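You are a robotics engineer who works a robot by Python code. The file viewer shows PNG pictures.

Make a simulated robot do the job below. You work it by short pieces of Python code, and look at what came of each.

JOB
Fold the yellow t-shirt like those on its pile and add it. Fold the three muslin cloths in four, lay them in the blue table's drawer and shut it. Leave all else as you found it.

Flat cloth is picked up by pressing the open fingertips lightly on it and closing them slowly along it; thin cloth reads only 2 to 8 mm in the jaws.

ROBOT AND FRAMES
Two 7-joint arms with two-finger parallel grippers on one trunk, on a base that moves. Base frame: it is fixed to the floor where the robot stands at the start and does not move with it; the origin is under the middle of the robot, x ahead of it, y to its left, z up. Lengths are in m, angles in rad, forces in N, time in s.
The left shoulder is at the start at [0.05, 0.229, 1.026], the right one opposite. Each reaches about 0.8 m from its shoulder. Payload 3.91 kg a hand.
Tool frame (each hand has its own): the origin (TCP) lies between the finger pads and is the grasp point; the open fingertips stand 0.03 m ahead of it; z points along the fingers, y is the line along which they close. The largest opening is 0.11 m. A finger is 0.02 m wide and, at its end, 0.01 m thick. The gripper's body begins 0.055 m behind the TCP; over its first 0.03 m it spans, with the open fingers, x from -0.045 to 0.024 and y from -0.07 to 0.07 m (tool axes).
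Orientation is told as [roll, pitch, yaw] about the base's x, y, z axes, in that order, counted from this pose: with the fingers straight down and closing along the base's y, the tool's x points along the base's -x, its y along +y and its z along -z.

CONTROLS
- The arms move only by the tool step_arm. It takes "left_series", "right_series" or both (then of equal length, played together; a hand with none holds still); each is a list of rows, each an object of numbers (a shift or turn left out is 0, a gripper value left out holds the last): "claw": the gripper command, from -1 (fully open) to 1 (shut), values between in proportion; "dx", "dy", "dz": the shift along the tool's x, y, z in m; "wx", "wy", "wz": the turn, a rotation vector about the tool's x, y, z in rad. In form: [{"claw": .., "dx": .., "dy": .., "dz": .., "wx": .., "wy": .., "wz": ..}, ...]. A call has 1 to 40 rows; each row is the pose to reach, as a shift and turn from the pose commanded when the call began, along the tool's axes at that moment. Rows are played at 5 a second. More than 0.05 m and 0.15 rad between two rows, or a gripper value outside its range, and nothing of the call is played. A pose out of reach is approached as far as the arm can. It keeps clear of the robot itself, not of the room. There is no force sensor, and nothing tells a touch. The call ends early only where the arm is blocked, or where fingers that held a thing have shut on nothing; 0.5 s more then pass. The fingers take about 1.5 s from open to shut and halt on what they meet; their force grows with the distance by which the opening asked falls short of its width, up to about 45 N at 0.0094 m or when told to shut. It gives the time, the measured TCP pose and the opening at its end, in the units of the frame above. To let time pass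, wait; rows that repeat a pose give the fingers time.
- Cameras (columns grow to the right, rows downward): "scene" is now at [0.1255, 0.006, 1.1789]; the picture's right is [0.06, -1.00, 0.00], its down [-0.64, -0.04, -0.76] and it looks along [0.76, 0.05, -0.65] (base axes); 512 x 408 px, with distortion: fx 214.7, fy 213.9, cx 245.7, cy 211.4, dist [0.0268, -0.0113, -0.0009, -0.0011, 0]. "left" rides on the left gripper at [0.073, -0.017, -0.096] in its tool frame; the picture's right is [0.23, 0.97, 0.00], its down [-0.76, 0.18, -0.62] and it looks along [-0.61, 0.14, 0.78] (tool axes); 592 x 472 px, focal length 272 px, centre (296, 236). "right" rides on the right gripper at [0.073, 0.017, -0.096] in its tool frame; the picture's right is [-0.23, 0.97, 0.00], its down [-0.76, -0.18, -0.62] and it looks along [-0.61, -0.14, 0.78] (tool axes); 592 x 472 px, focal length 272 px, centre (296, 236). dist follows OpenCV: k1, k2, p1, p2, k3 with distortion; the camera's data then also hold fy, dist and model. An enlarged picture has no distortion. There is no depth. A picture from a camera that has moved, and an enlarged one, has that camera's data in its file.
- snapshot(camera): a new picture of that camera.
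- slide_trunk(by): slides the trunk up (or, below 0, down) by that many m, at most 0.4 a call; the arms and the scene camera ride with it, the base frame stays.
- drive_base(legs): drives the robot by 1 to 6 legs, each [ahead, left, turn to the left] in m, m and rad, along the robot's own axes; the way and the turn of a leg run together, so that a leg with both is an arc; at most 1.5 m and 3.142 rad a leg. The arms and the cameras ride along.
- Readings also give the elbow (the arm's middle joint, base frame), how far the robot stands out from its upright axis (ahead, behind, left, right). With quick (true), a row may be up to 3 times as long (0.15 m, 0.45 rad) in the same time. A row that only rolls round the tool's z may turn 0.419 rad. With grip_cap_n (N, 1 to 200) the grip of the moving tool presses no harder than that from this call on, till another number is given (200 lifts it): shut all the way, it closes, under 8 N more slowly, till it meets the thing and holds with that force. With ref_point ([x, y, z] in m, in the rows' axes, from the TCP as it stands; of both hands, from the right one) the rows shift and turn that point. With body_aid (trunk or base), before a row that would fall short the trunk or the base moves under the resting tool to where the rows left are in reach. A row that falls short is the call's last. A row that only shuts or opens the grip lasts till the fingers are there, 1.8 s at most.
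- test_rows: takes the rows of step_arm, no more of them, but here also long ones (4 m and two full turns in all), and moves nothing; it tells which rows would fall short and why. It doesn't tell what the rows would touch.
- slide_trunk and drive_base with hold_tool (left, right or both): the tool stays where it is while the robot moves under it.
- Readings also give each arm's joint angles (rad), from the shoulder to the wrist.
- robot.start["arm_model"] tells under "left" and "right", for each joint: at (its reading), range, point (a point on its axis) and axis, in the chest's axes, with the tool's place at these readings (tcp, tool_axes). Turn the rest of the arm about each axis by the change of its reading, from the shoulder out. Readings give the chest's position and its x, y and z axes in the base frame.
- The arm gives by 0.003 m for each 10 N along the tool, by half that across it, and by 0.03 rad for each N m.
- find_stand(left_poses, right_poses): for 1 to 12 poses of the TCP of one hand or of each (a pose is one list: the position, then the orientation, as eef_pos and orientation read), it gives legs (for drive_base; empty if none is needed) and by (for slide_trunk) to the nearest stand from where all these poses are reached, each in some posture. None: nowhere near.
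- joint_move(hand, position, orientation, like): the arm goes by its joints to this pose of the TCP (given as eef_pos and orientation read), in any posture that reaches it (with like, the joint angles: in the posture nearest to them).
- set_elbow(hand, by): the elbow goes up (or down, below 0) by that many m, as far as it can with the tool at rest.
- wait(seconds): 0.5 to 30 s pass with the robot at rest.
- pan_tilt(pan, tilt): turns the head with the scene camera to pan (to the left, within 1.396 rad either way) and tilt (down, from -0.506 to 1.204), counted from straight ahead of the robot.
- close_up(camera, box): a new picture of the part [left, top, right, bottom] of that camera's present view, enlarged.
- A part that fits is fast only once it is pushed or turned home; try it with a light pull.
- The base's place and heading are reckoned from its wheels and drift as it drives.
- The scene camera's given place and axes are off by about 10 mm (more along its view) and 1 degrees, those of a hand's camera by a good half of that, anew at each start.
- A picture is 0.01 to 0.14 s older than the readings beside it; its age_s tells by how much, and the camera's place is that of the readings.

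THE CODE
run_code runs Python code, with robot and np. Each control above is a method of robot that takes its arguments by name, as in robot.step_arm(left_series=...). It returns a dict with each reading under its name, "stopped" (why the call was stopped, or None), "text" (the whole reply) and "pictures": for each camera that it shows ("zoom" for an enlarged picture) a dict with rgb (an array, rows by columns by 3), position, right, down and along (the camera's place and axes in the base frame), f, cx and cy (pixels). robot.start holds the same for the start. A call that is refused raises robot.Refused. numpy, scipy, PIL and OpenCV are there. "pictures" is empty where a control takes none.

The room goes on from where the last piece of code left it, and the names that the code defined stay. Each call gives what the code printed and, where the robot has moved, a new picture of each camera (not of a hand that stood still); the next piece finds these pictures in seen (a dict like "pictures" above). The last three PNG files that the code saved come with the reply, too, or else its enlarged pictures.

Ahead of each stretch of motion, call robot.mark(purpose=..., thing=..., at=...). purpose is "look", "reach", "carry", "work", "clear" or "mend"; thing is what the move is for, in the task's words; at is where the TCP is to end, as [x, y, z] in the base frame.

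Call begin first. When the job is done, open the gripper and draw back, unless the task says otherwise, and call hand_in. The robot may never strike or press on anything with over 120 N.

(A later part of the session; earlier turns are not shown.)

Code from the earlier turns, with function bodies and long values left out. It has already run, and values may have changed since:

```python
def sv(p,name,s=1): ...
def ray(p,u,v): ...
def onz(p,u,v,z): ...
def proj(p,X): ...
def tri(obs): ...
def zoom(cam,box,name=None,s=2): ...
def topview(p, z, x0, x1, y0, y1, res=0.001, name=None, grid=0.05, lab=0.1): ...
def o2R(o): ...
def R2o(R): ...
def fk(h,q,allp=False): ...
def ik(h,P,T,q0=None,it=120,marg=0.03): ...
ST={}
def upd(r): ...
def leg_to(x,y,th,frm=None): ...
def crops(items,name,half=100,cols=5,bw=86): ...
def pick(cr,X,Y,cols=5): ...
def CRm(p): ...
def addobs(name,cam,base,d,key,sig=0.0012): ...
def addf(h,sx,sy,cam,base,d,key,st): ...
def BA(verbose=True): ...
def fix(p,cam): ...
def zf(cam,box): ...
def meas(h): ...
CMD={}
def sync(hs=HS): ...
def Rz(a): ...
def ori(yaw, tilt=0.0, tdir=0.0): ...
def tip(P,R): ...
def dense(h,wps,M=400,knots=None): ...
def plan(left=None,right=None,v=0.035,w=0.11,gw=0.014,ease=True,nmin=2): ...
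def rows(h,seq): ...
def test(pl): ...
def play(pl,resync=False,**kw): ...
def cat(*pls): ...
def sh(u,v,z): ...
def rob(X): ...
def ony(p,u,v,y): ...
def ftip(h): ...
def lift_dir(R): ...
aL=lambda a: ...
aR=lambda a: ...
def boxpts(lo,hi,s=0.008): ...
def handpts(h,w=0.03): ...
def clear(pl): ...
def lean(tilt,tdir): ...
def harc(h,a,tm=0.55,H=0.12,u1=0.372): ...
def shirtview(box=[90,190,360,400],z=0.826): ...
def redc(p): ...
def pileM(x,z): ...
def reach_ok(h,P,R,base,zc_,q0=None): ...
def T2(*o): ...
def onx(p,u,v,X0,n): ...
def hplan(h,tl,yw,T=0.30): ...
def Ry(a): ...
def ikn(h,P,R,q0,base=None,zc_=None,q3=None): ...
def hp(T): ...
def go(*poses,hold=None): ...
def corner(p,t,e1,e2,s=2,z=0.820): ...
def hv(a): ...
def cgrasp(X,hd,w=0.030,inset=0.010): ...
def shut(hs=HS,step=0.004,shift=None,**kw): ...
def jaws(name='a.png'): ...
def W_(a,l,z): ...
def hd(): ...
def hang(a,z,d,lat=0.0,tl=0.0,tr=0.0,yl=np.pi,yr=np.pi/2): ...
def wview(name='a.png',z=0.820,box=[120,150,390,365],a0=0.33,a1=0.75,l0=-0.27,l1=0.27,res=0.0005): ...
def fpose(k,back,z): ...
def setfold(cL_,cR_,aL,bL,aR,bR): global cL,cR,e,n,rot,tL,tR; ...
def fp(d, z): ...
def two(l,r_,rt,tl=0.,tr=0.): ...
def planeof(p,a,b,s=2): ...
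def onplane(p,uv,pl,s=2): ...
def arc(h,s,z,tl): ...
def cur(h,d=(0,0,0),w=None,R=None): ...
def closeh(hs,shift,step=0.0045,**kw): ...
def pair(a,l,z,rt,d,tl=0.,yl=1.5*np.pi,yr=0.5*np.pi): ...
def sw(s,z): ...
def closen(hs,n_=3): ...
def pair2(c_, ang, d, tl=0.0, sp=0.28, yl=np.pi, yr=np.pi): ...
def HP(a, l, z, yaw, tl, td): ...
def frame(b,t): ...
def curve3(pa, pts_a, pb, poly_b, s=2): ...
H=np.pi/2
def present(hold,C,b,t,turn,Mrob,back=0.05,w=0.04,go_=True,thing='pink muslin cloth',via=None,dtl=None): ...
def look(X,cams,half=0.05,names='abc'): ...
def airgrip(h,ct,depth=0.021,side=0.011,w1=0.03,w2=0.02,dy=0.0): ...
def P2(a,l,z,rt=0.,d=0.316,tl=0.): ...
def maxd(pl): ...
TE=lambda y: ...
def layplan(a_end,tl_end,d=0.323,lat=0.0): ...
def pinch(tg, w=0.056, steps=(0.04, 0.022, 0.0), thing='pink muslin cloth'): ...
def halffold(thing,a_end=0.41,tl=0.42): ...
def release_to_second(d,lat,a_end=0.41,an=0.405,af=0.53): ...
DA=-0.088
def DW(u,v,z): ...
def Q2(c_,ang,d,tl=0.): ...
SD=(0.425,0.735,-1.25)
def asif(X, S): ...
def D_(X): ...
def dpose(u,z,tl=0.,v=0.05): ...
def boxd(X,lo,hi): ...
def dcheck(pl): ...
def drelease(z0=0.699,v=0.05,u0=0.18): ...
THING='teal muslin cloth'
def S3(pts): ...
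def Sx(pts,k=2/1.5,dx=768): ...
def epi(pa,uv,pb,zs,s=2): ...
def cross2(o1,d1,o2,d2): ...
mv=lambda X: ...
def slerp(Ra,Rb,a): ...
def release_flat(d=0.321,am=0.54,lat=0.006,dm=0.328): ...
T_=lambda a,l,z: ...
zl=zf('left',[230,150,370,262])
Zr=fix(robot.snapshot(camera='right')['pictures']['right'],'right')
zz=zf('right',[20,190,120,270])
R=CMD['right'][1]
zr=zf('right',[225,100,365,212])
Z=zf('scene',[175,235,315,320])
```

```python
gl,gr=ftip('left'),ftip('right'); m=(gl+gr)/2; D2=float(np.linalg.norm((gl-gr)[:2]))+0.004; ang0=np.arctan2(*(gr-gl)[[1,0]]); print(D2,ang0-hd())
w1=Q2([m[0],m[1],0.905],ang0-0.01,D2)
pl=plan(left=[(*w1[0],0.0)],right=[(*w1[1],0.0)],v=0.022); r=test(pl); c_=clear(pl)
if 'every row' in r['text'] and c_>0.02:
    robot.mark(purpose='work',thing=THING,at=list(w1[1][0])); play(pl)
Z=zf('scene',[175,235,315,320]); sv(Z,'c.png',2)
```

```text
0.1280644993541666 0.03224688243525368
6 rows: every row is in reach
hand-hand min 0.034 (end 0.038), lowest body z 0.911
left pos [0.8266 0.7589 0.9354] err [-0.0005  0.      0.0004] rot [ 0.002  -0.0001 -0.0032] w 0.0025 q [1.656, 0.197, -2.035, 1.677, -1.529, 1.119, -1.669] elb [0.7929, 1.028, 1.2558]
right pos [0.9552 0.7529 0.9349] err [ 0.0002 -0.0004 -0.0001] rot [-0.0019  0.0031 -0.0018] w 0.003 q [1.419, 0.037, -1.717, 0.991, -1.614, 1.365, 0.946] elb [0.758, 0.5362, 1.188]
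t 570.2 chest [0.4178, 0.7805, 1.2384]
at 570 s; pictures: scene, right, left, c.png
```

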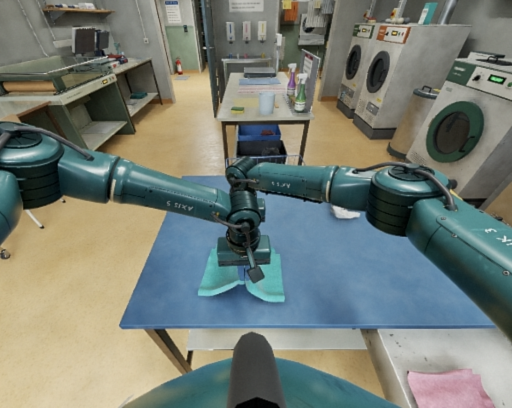

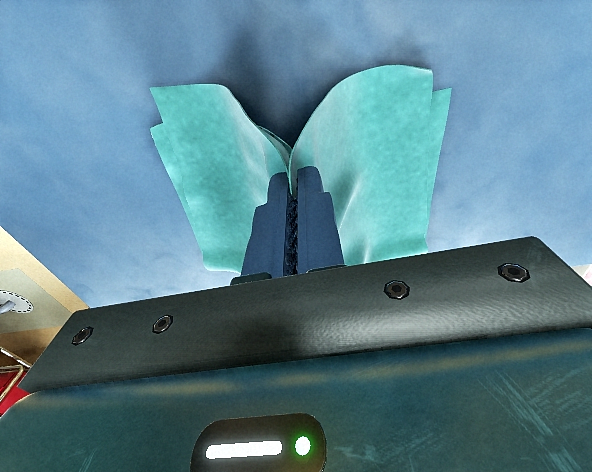

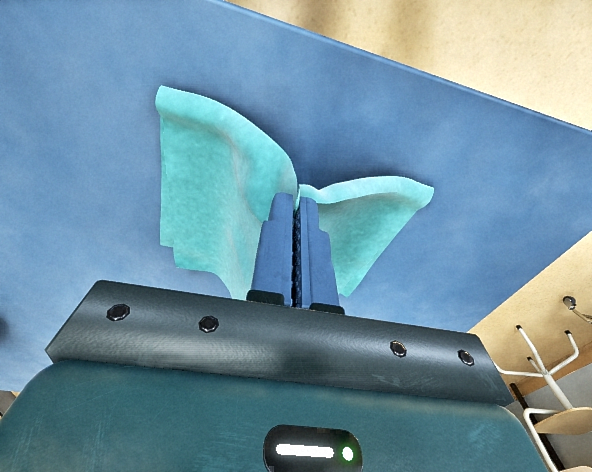

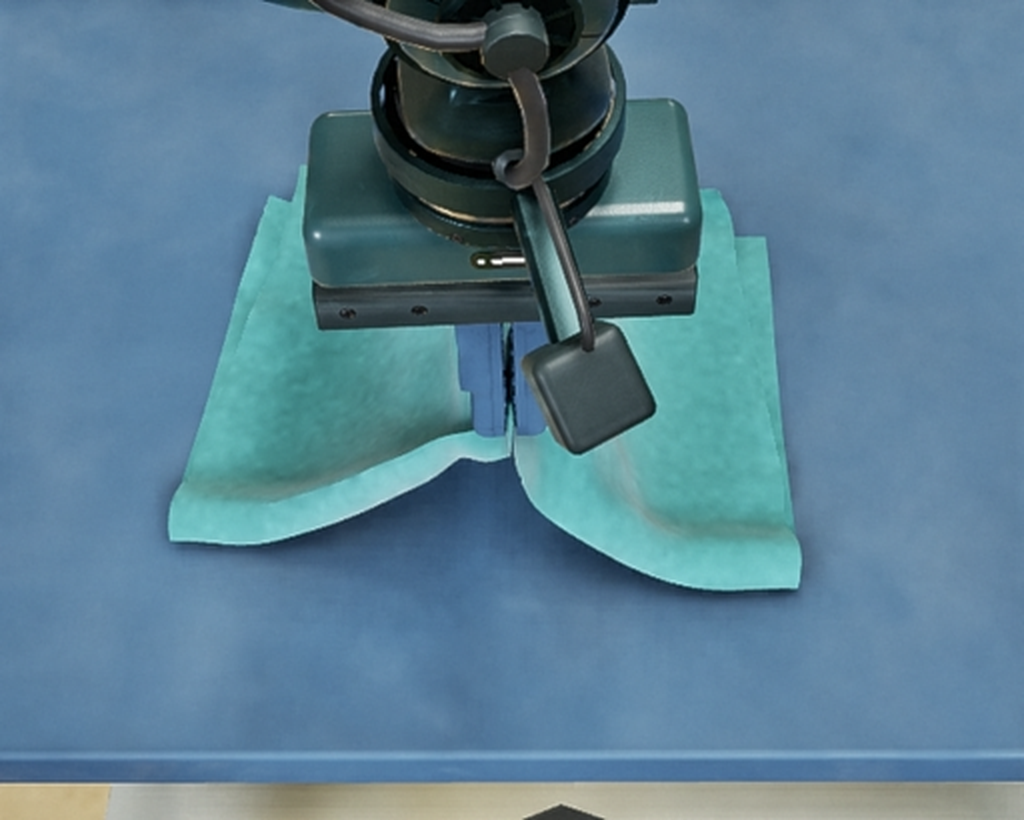

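```python
c1=asif(DW(0.10,0.05,1.035),SD); ang=DA-H-SD[2]+hd(); print(rob(c1),ang-hd())
w1=Q2([m[0],m[1],0.99],ang0-0.04,D2); w2=Q2(c1,ang,D2)
pl=plan(left=[(*w1[0],0.0),(*w2[0],0.0)],right=[(*w1[1],0.0),(*w2[1],0.0)],v=0.024,w=0.07); r=test(pl); c_=clear(pl); print(maxd(pl))
if 'every row' in r['text'] and c_>0.02:
    robot.mark(purpose='carry',thing=THING,at=list(tip(DW(0.10,-0.014,1.035),w2[1][1]))); play(pl)
```

```text
[ 0.4545 -0.0498  1.035 ] -0.40879632679489664
11 rows: every row is in reach
hand-hand min 0.035 (end 0.038), lowest body z 1.000
0.1280644993541667
left pos [0.8118 0.728  1.0653] err [ 0.0001 -0.0004  0.0003] rot [-0.0027 -0.0009  0.0018] w 0.0025 q [1.854, 0.178, -1.819, 1.712, -1.318, 1.342, -2.077] elb [0.7828, 1.021, 1.3181]
right pos [0.9251 0.6696 1.0654] err [-0.0005 -0.0002  0.0004] rot [ 0.0032  0.0017 -0.0028] w 0.003 q [1.642, 0.379, -1.616, 1.419, -1.499, 1.56, 1.449] elb [0.7391, 0.4332, 1.2571]
t 573.1 chest [0.4178, 0.7807, 1.2364]
at 573 s; pictures: scene, right, left
```

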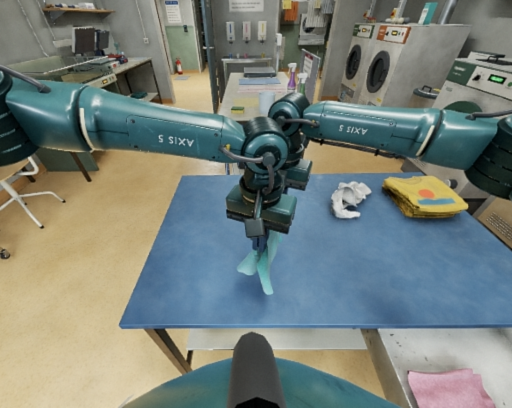

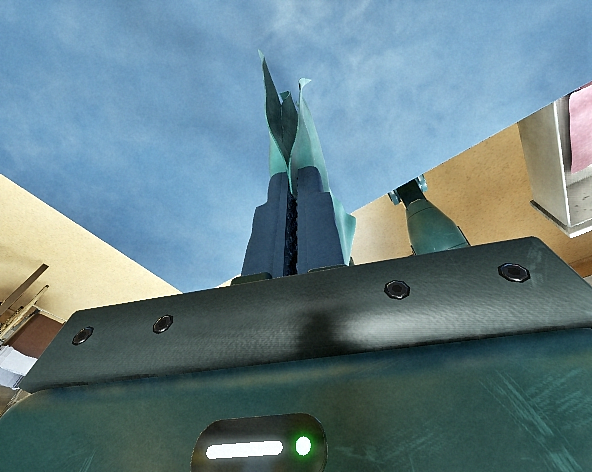

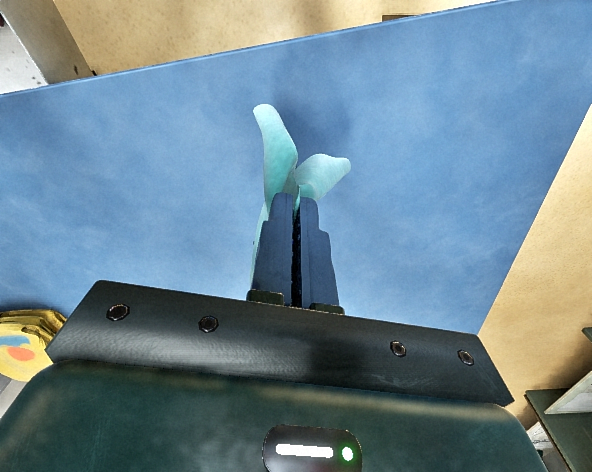

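```python
go(SD)
```

```text
None [0.4253, 0.734, -1.262] t 579.5
at 580 s; pictures: scene, right, left
```

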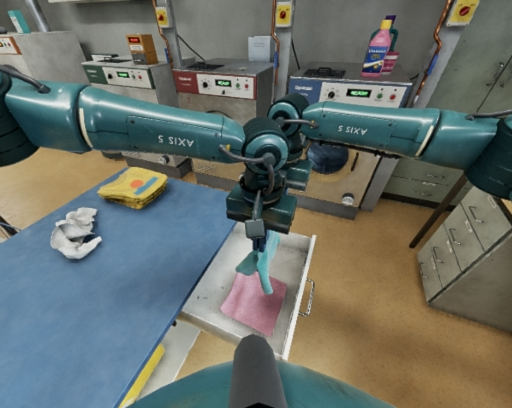

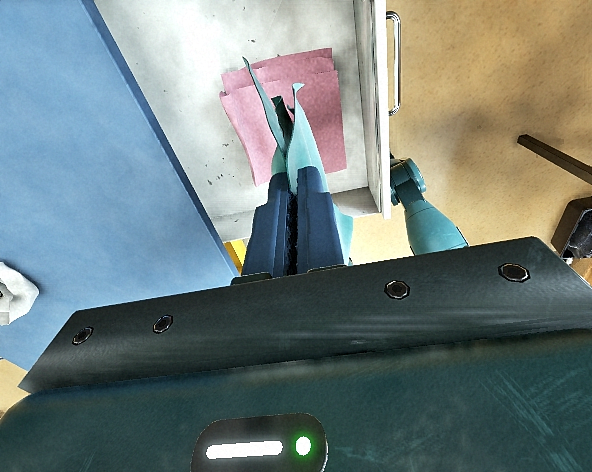

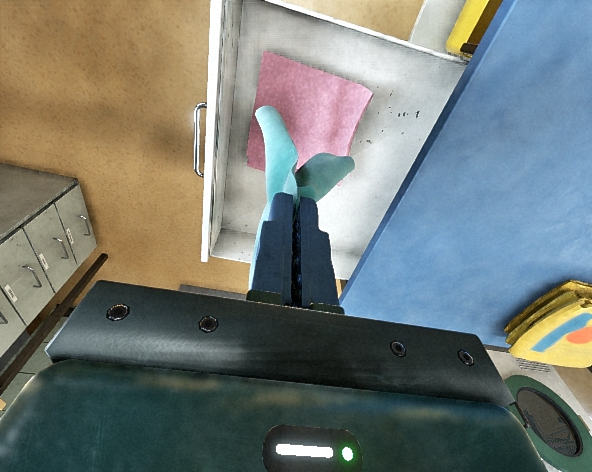

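```python
Za=zf('scene',[195,220,345,340]); sv(Za,'a.png',2)
Zb=zf('left',[200,50,400,210]); Zc=zf('right',[200,30,400,190]); sv(Zb,'b.png',2); sv(Zc,'c.png',2)
print(D_(ftip('left')),D_(ftip('right')))
```

```text
[0.0958 0.1128 1.0353] [ 0.0948 -0.0147  1.0351]
at 581 s; pictures: a.png, b.png, c.png
```

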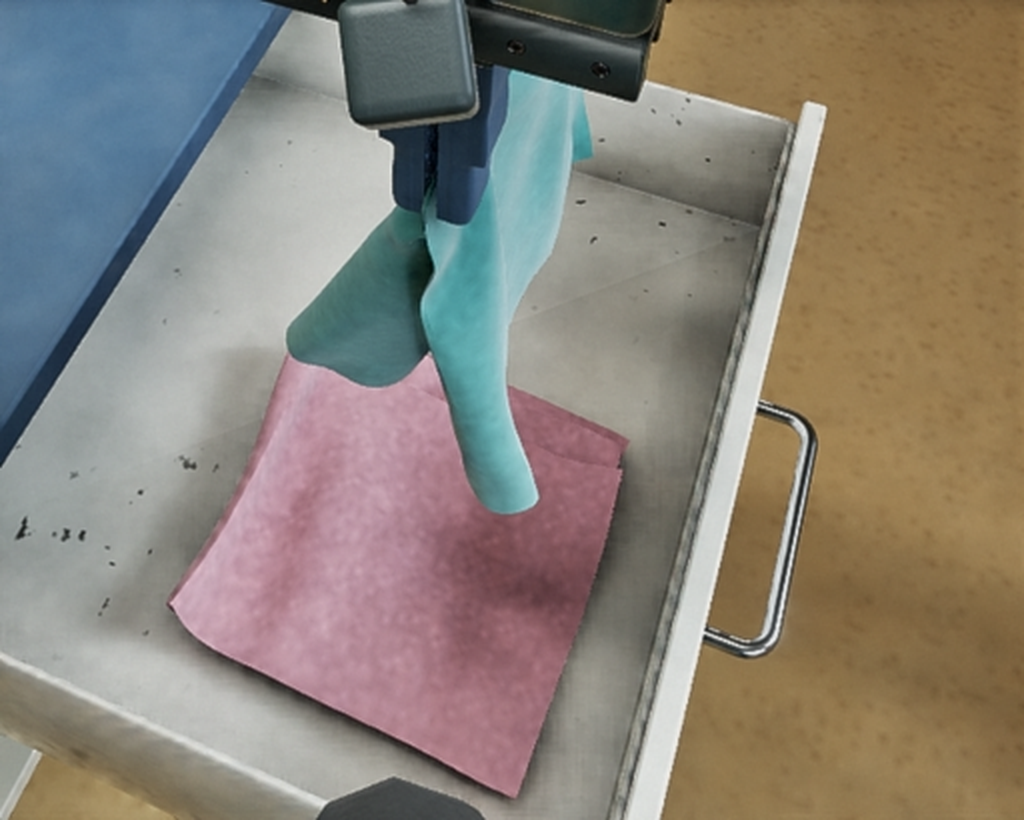

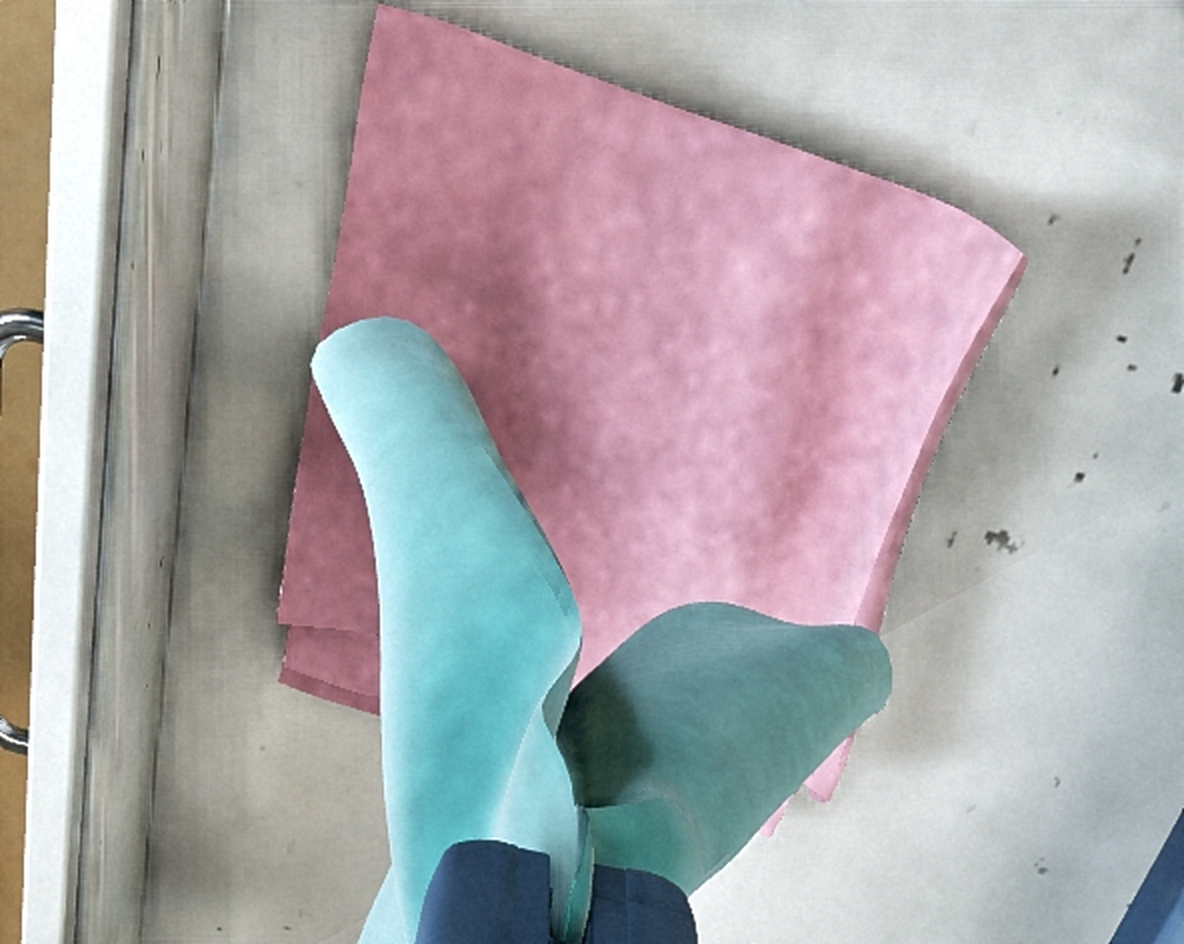

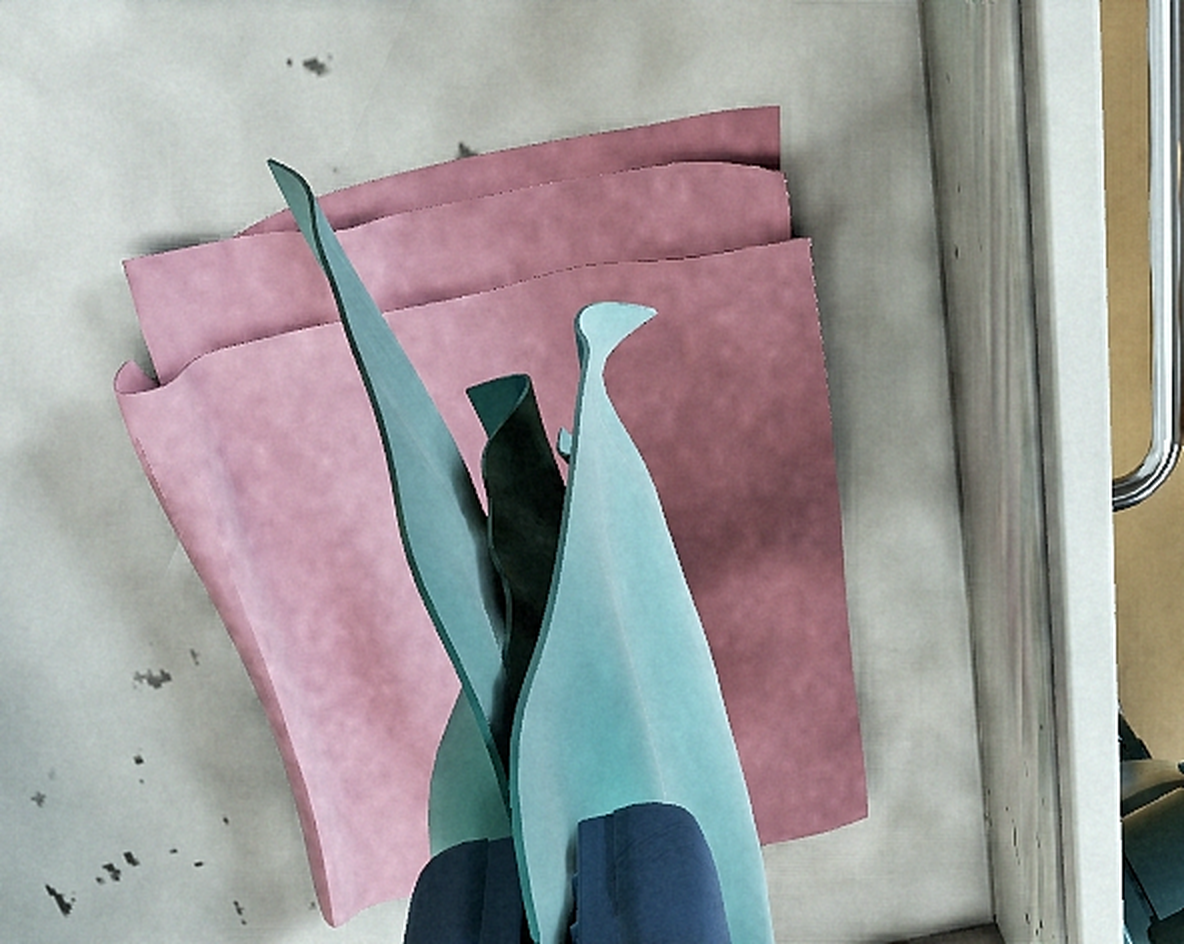

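```python
def td(*o):
    X,e=tri([(p,u/2,v/2) for p,u,v in o]); return np.round(D_(X),3),np.round(e,4)
print('left tip',td((Za,288,345),(Zb,890,660)))
print('left mid',td((Za,380,386),(Zb,715,602)))
print('right tip',td((Za,515,510),(Zb,375,320)))
print('right tip outer',td((Za,538,497),(Zb,312,365)))
print('far right curl',td((Za,592,155),(Zc,656,313)))
for nm,(u,v) in dict(flo=(270,160),fli=(468,388),fro=(590,305),fri=(562,432)).items():
    print(nm,[np.round(D_(onz(Zc,u/2,v/2,z)),3) for z in (0.88,)])
print('pink',td((Za,515,797),(Zb,378,4),(Zc,867,818)),td((Za,170,603),(Zb,1025,258),(Zc,332,923)),td((Za,628,440),(Zb,280,680),(Zc,779,107)))
print([np.round(D_(onz(Zc,u/2,v/2,0.705)),3) for u,v in [(118,375),(124,262)]])
```

```text
left tip (array([0.16 , 0.093, 0.891]), array([0.0005, 0.0005]))
left mid (array([0.124, 0.094, 0.886]), array([0.0021, 0.0021]))
right tip (array([0.06, 0.13, 0.9 ]), array([0.0009, 0.0009]))
right tip outer (array([0.052, 0.122, 0.902]), array([0.0005, 0.0005]))
far right curl (array([ 0.077, -0.037,  0.895]), array([0.0008, 0.0008]))
flo [array([ 0.128, -0.068,  0.88 ])]
fli [array([ 0.109, -0.032,  0.88 ])]
fro [array([ 0.087, -0.038,  0.88 ])]
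fri [array([ 0.096, -0.022,  0.88 ])]
pink (array([0.04 , 0.147, 0.696]), array([0.0013, 0.0023, 0.0012])) (array([0.21 , 0.134, 0.711]), array([0.0009, 0.0013, 0.0004])) (array([ 0.036, -0.039,  0.683]), array([0.0012, 0.0019, 0.0008]))
[array([ 0.213, -0.026,  0.705]), array([ 0.201, -0.049,  0.705])]
at 581 s; pictures: none, as the robot has not moved
```

```python
V=0.052
robot.mark(purpose='carry',thing=THING,at=list(dpose(0.07,0.713,0.03,V)[1][0]))
r=upd(robot.slide_trunk(by=-0.125)); sync(); print(r['stopped'],ST['chest position'],D_(ftip('left')))
wpA=[dpose(0.15,0.895,0.25,V),dpose(0.185,0.878,0.42,V)]
wpB=[dpose(0.178,0.85,0.42,V),dpose(0.142,0.805,0.33,V),dpose(0.098,0.748,0.15,V),dpose(0.07,0.714,0.03,V)]
pl=plan(left=[(*w[0],0.0) for w in wpA+wpB],right=[(*w[1],0.0) for w in wpA+wpB],v=0.02,w=0.08); r=test(pl); c_=clear(pl); d=dcheck(pl)
if 'every row' in r['text'] and c_>0.02 and d>0.006:
    pl=plan(left=[(*w[0],0.0) for w in wpA],right=[(*w[1],0.0) for w in wpA],v=0.02,w=0.08); play(pl)
```

```text
None [0.425, 0.7367, 1.1132] [0.0955 0.1126 0.9108]
17 rows: every row is in reach
hand-hand min 0.037 (end 0.038), lowest body z 0.797
{'table': np.float64(0.092), 'front': np.float64(0.007), 'near': np.float64(0.052), 'far': np.float64(0.094), 'floor': np.float64(0.029)}
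left pos [0.5992 0.3475 0.9052] err [-0.0001  0.0001 -0.0002] rot [ 0.0001  0.001  -0.0012] w 0.0025 q [1.89, 0.113, -2.026, 1.721, -1.485, 1.503, -2.019] elb [0.765, 0.4808, 1.2021]
right pos [0.5881 0.2197 0.9045] err [ 0.0001 -0.0001 -0.0009] rot [0.0004 0.005  0.0022] w 0.003 q [1.468, 0.372, -1.529, 1.419, -1.611, 1.148, 1.429] elb [0.223, 0.31, 1.0842]
t 585.3 chest [0.4251, 0.7366, 1.1132]
at 585 s; pictures: scene, right, left
```

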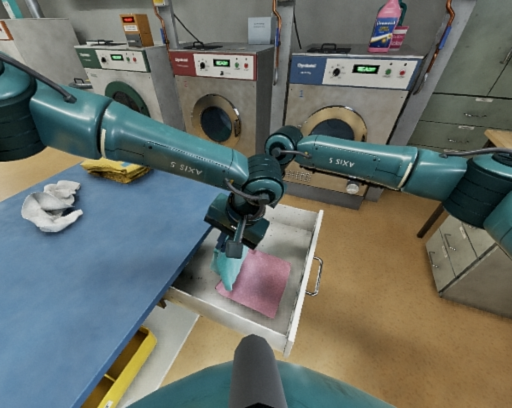

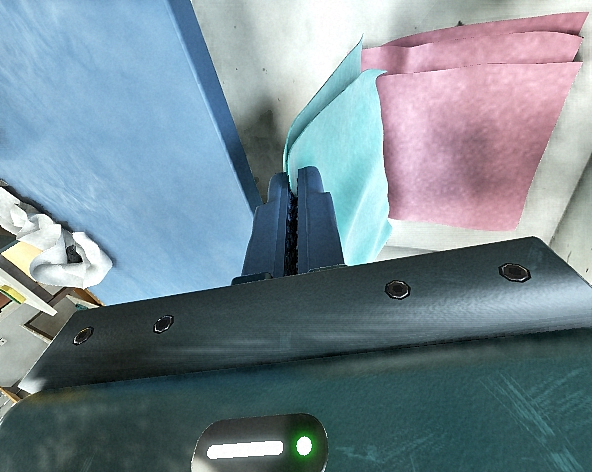

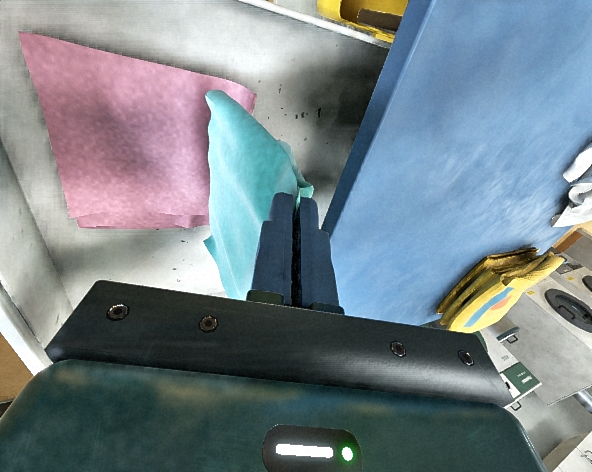

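```python
Za=zf('scene',[190,225,300,315]); sv(Za,'a.png',2)
Zb=zf('left',[160,70,380,270]); Zc=zf('right',[240,20,480,270]); sv(Zb,'b.png',2); sv(Zc,'c.png',2)
```

```text
at 587 s; pictures: a.png, b.png, c.png
```

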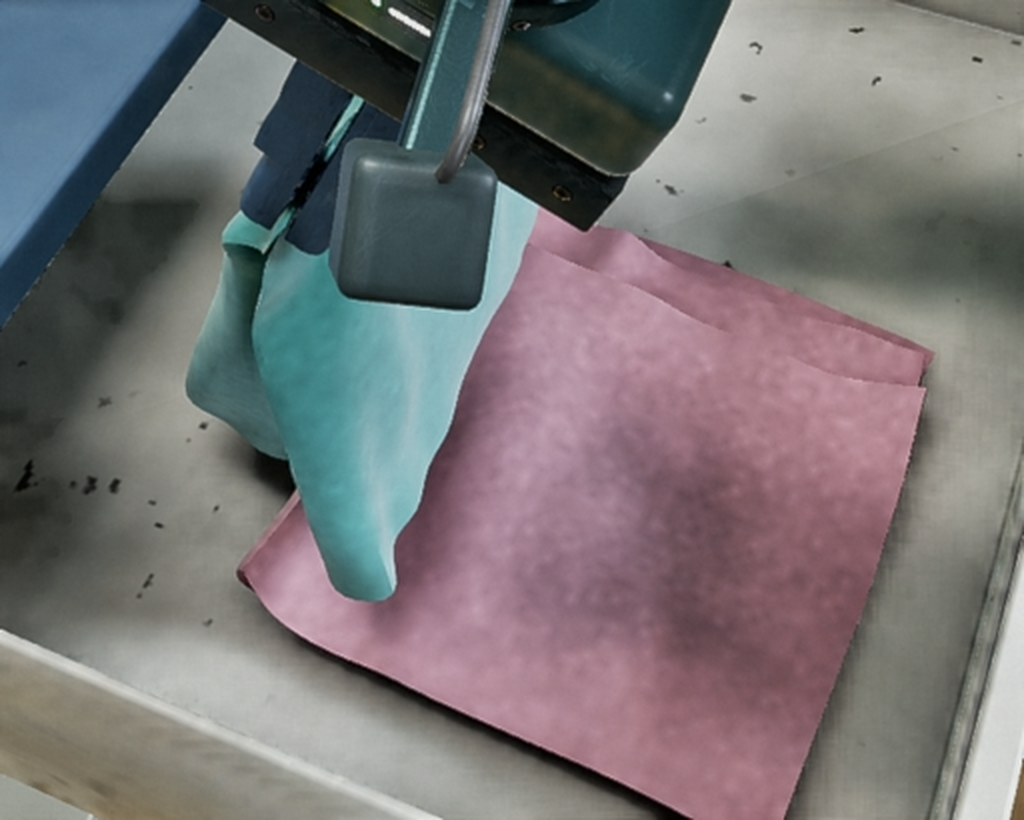

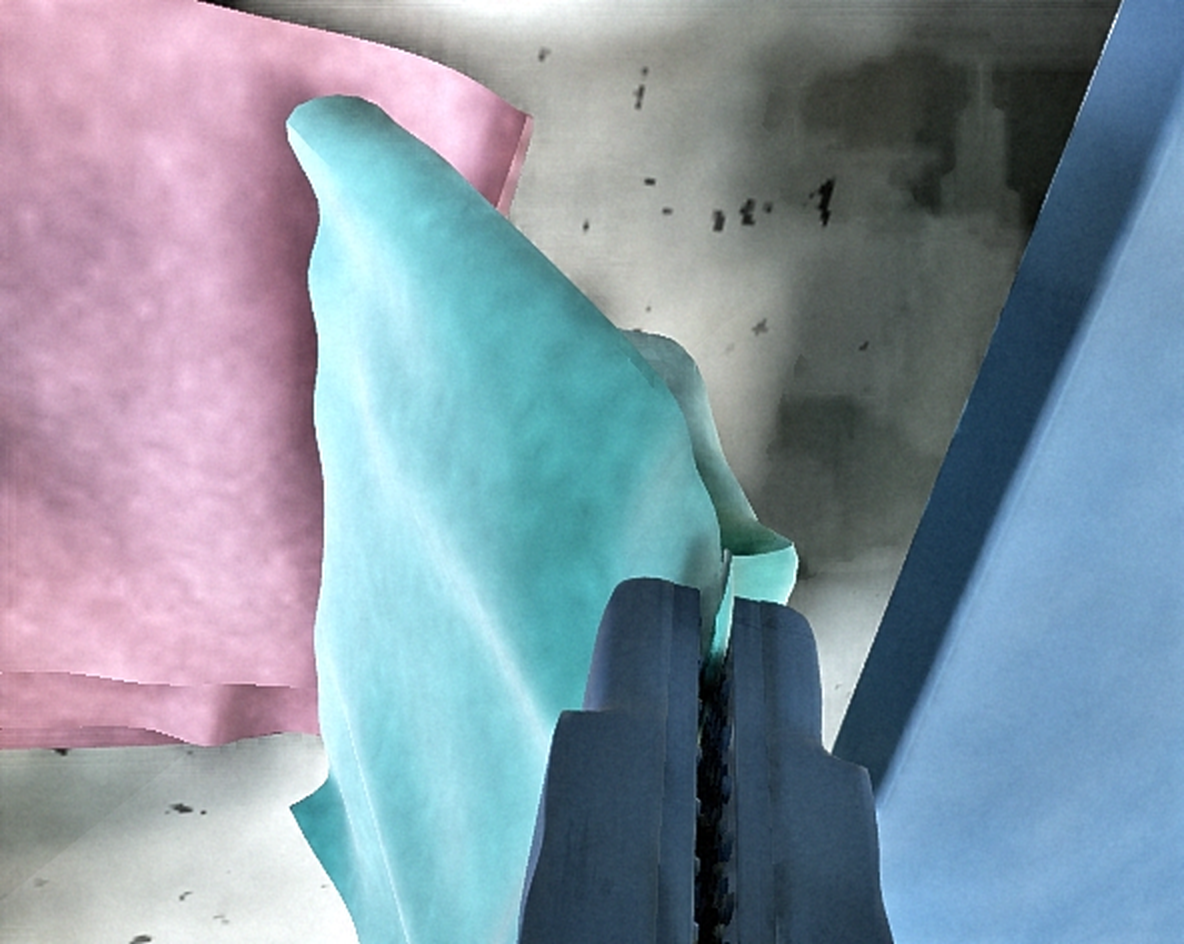

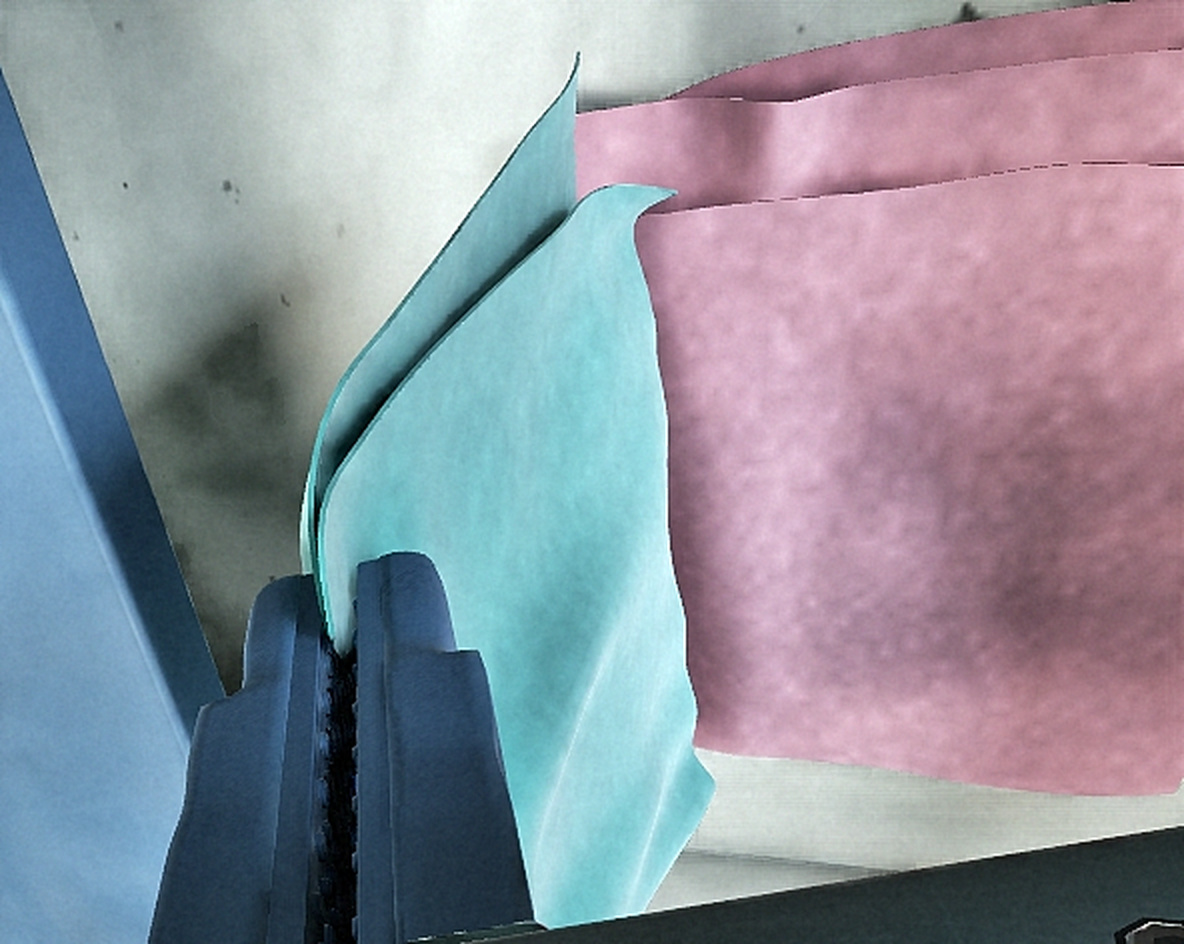

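```python
print('right tip',td((Za,395,585),(Zb,287,122),(Zc,716,785)))
print('right tip low',td((Za,365,600),(Zb,335,95)))
print('left tip',td((Za,187,390),(Zb,690,355)))
print('far right curl',td((Zb,290,806),(Zc,677,191)))
print('far left', [np.round(D_(onz(Zc,579/2,52/2,z)),3) for z in (0.72,0.73)])
```

```text
right tip (array([0.161, 0.13 , 0.731]), array([0.0013, 0.002 , 0.0016]))
right tip low (array([0.166, 0.138, 0.736]), array([0.0006, 0.0006]))
left tip (array([0.246, 0.096, 0.738]), array([0.0002, 0.0002]))
far right curl (array([ 0.166, -0.033,  0.734]), array([0.0015, 0.0015]))
far left [array([ 0.189, -0.059,  0.72 ]), array([ 0.186, -0.06 ,  0.73 ])]
at 587 s; pictures: none, as the robot has not moved
```

```python
wp=[dpose(0.22,0.876,0.42,V),dpose(0.24,0.864,0.42,V),dpose(0.232,0.849,0.38,V),dpose(0.195,0.845,0.27,V),dpose(0.158,0.829,0.2,V)]
pl=plan(left=[(*w[0],0.0) for w in wp],right=[(*w[1],0.0) for w in wp],v=0.015,w=0.08); r=test(pl); c_=clear(pl); d=dcheck(pl)
if 'every row' in r['text'] and c_>0.02 and d>0.006: play(pl)
Za=zf('scene',[185,230,305,325]); sv(Za,'a.png',2)
```

```text
12 rows: every row is in reach
hand-hand min 0.038 (end 0.038), lowest body z 0.899
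{'table': np.float64(0.045), 'front': np.float64(0.133), 'near': np.float64(0.086), 'far': np.float64(0.177), 'floor': np.float64(0.142)}
left pos [0.5788 0.3493 0.8579] err [ 0.0002  0.0001 -0.0005] rot [ 0.0014  0.0039 -0.0012] w 0.0025 q [1.773, 0.176, -2.011, 1.721, -1.513, 1.321, -2.042] elb [0.7861, 0.4811, 1.165]
right pos [0.5669 0.2219 0.8569] err [-0.0005  0.0002 -0.0015] rot [ 0.0035  0.0057 -0.0008] w 0.003 q [1.457, 0.302, -1.618, 1.328, -1.625, 1.276, 1.428] elb [0.2439, 0.311, 1.076]
t 589.5 chest [0.4248, 0.7365, 1.1108]
at 590 s; pictures: scene, right, left, a.png
```

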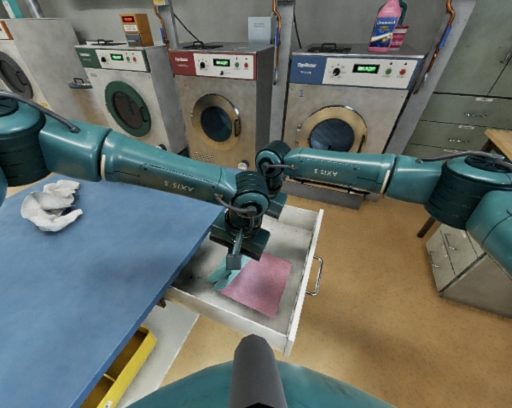

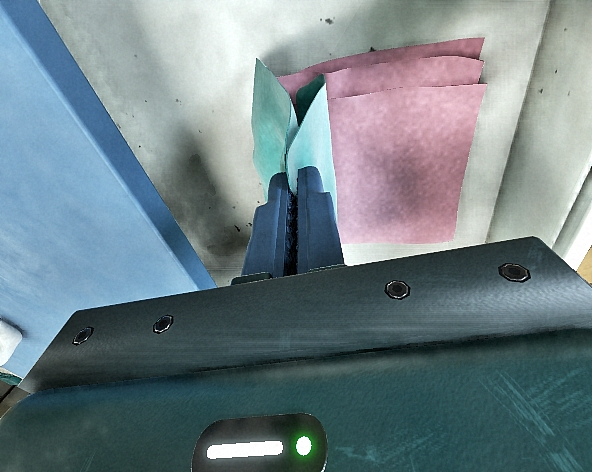

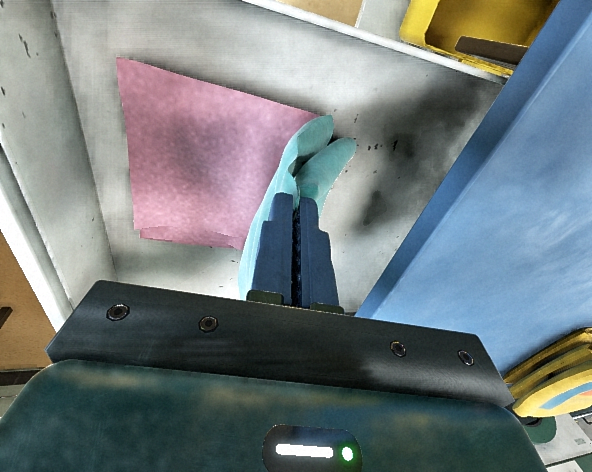

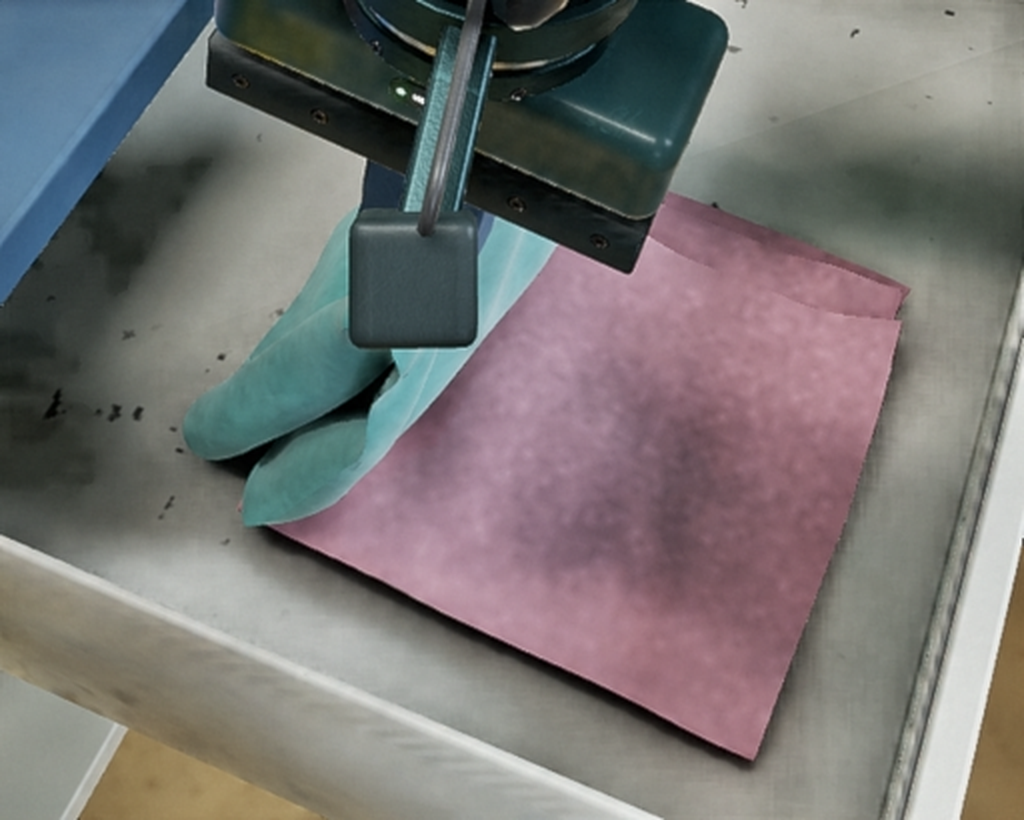

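```python
Zc=zf('right',[225,40,385,200]); sv(Zc,'c.png',2); Zb=zf('left',[200,100,400,300]); sv(Zb,'b.png',2)
```

```text
at 590 s; pictures: c.png, b.png
```

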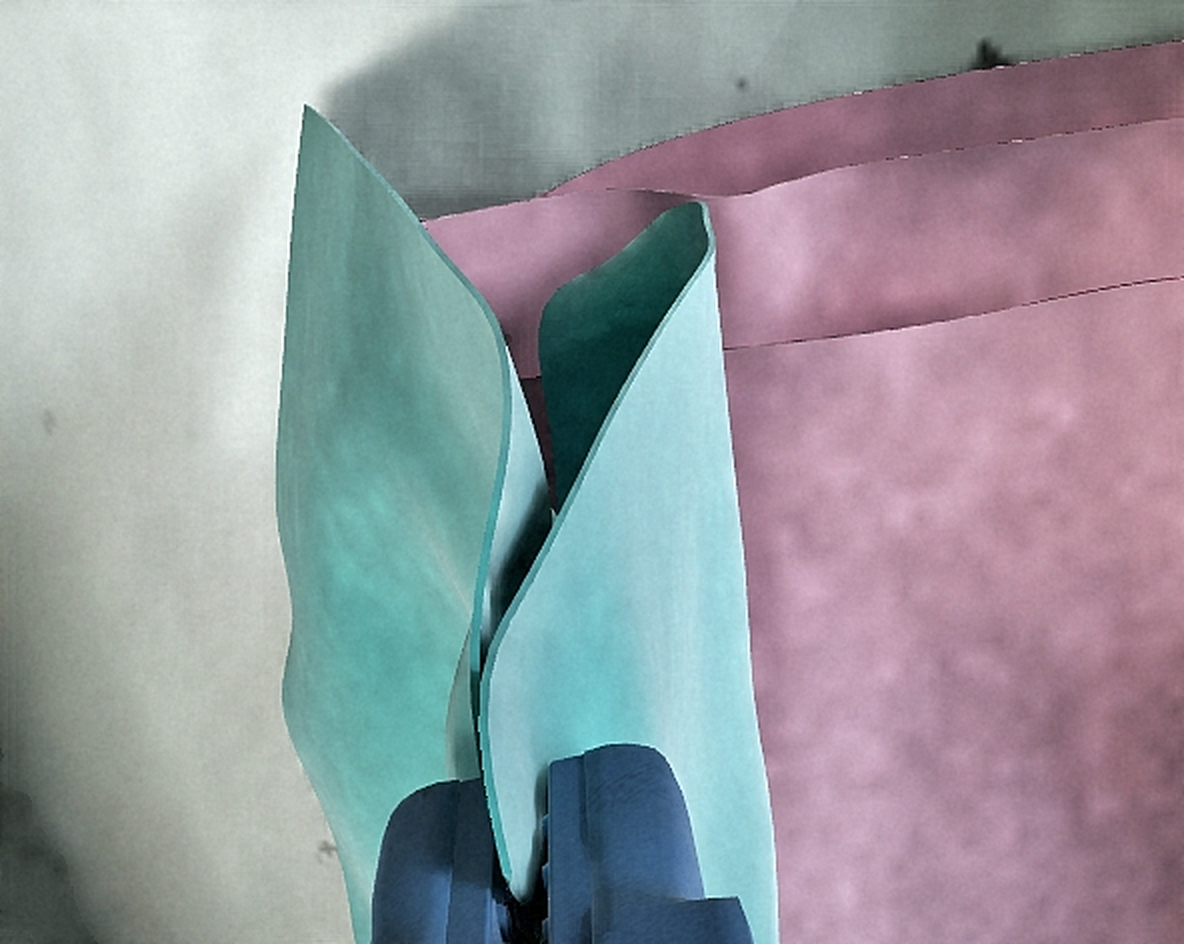

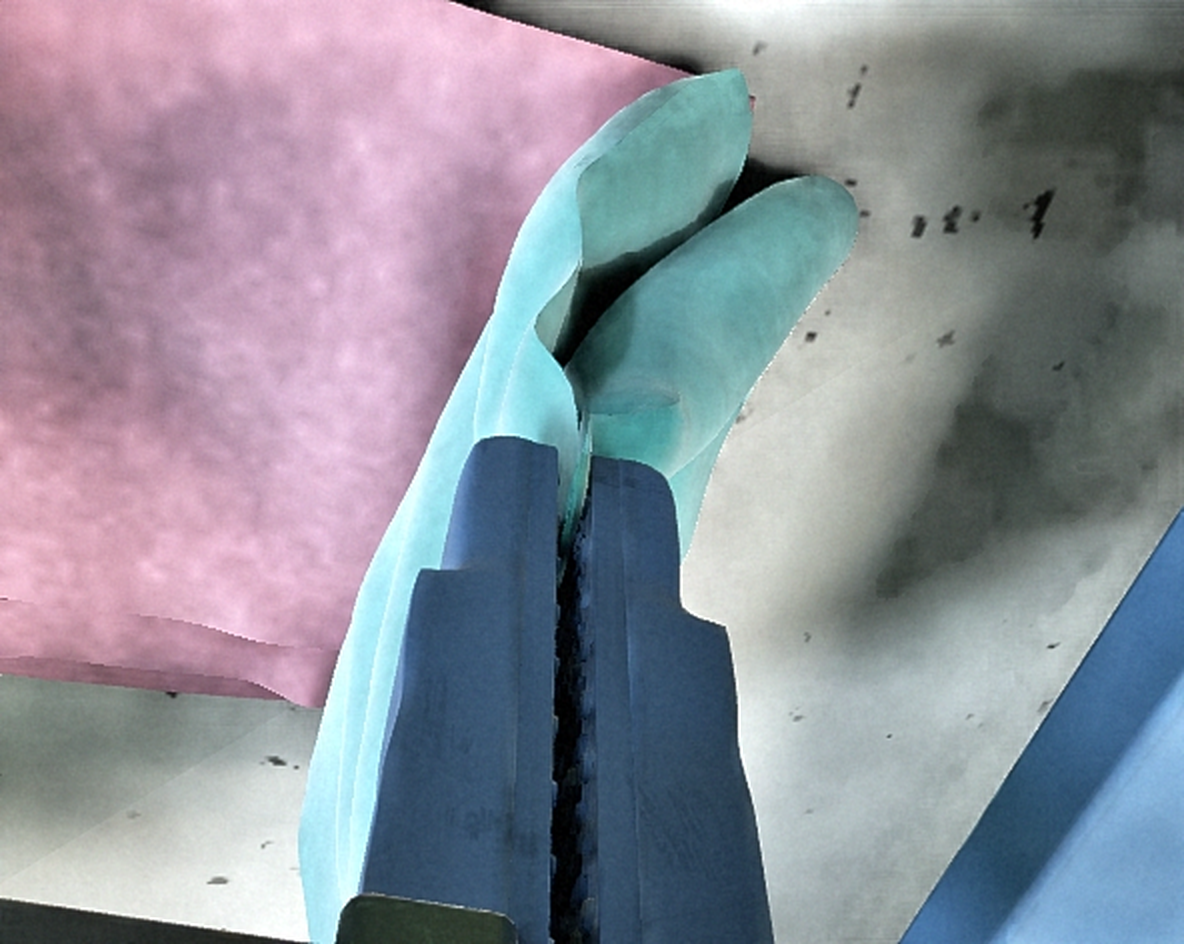

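```python
wp=[dpose(0.118,0.79,0.13,V),dpose(0.086,0.745,0.06,V),dpose(0.068,0.714,0.0,V)]
pl=plan(left=[(*w[0],0.0) for w in wp],right=[(*w[1],0.0) for w in wp],v=0.018,w=0.08); r=test(pl); c_=clear(pl); d=dcheck(pl)
if 'every row' in r['text'] and c_>0.02 and d>0.006: play(pl)
Za=zf('scene',[185,230,305,325]); sv(Za,'a.png',2)
```

```text
10 rows: every row is in reach
hand-hand min 0.038 (end 0.038), lowest body z 0.799
{'table': np.float64(0.108), 'front': np.float64(0.009), 'near': np.float64(0.053), 'far': np.float64(0.095), 'floor': np.float64(0.029)}
left pos [0.4949 0.3572 0.743 ] err [-0.      0.0006 -0.001 ] rot [-0.0022 -0.0018  0.0028] w 0.0025 q [1.497, 0.003, -2.072, 1.525, -1.632, 1.07, -1.979] elb [0.7368, 0.4599, 1.0791]
right pos [0.4836 0.2295 0.7426] err [-0.0001  0.0005 -0.0014] rot [-0.0018  0.0022 -0.0038] w 0.003 q [1.33, 0.384, -1.785, 1.347, -1.733, 1.23, 1.419] elb [0.216, 0.3168, 1.0371]
t 592.1 chest [0.4248, 0.7365, 1.1109]
at 592 s; pictures: scene, right, left, a.png
```

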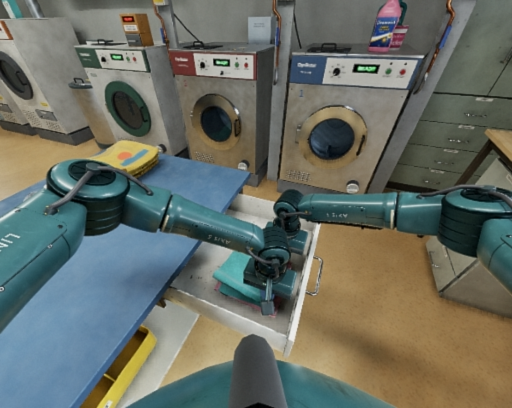

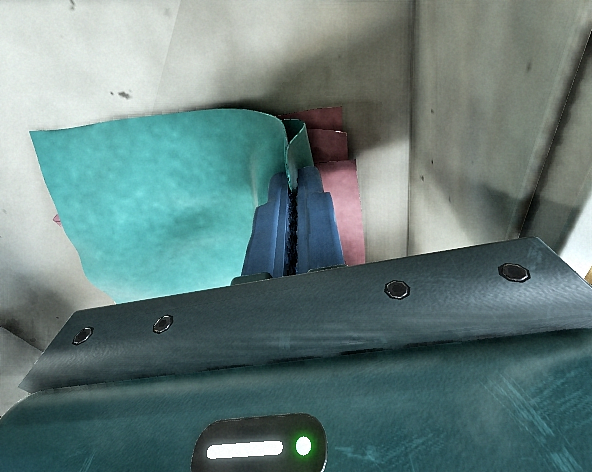

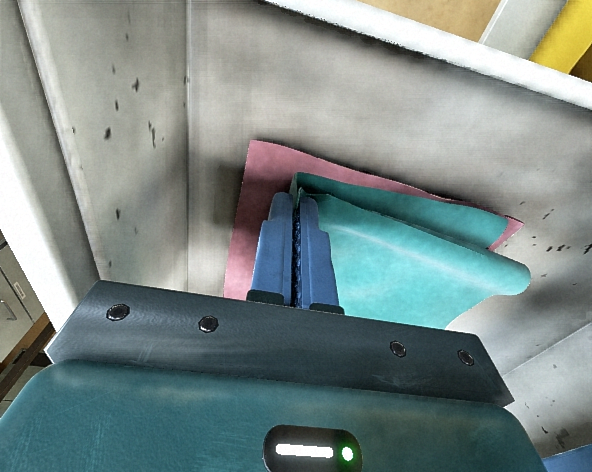

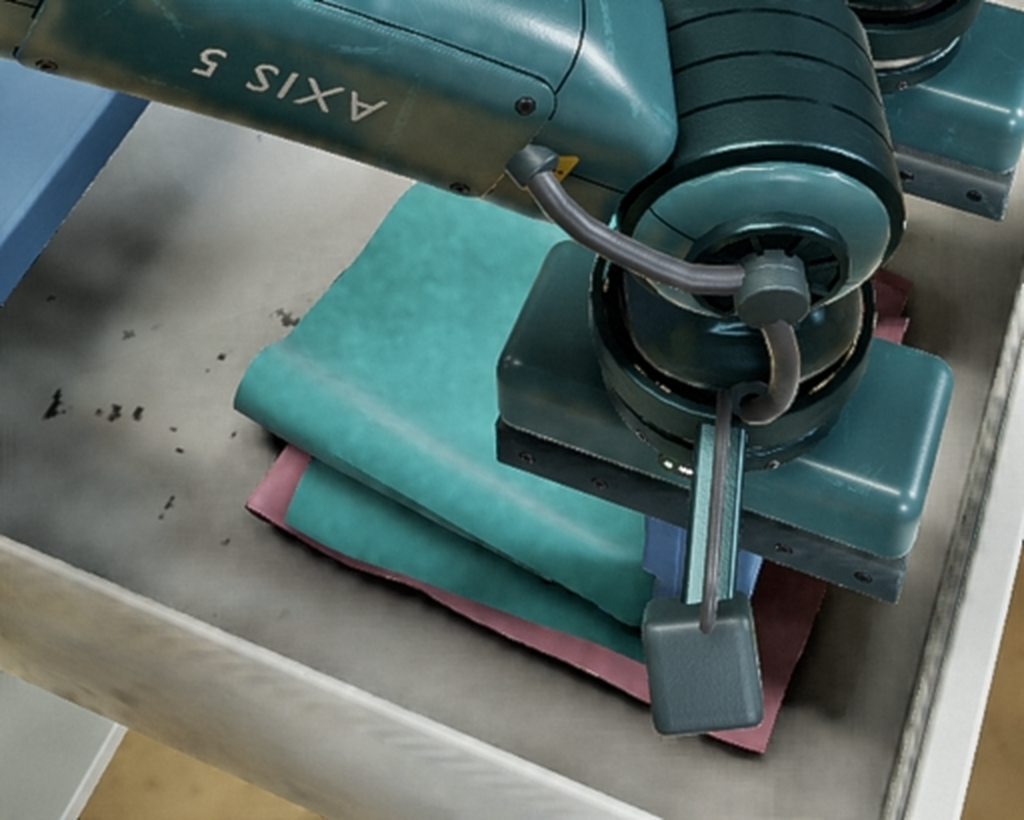

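```python
Zl=fix(robot.snapshot(camera='left')['pictures']['left'],'left'); Zr=fix(robot.snapshot(camera='right')['pictures']['right'],'right')
def td2(*o):
    X,e=tri([(p,u/s,v/s) for p,u,v,s in o]); return np.round(D_(X),3),np.round(e,4)
print('top near',td2((Za,235,405,2),(Zl,528,268,1)))
print('bot near',td2((Za,288,525,2),(Zl,508,217,1)))
print('top far',D_(onz(Zr,30,131,0.70)), 'top far2',D_(onz(Zr,230,109,0.712)),D_(onz(Zr,303,120,0.705)))
print(D_(ftip('left')),D_(ftip('right')))
Zb=zf('left',[260,140,560,340]); sv(Zb,'b.png',2); Zc=zf('right',[230,90,370,210]); sv(Zc,'c.png',2)
```

```text
top near (array([0.232, 0.109, 0.715]), array([0.0005, 0.0005]))
bot near (array([0.199, 0.137, 0.706]), array([0.0012, 0.0012]))
top far [ 0.1951 -0.0673  0.7   ] top far2 [ 0.0891 -0.055   0.712 ] [ 0.059  -0.0409  0.705 ]
[0.068 0.116 0.714] [ 0.068 -0.012  0.714]
at 592 s; pictures: b.png, c.png
```

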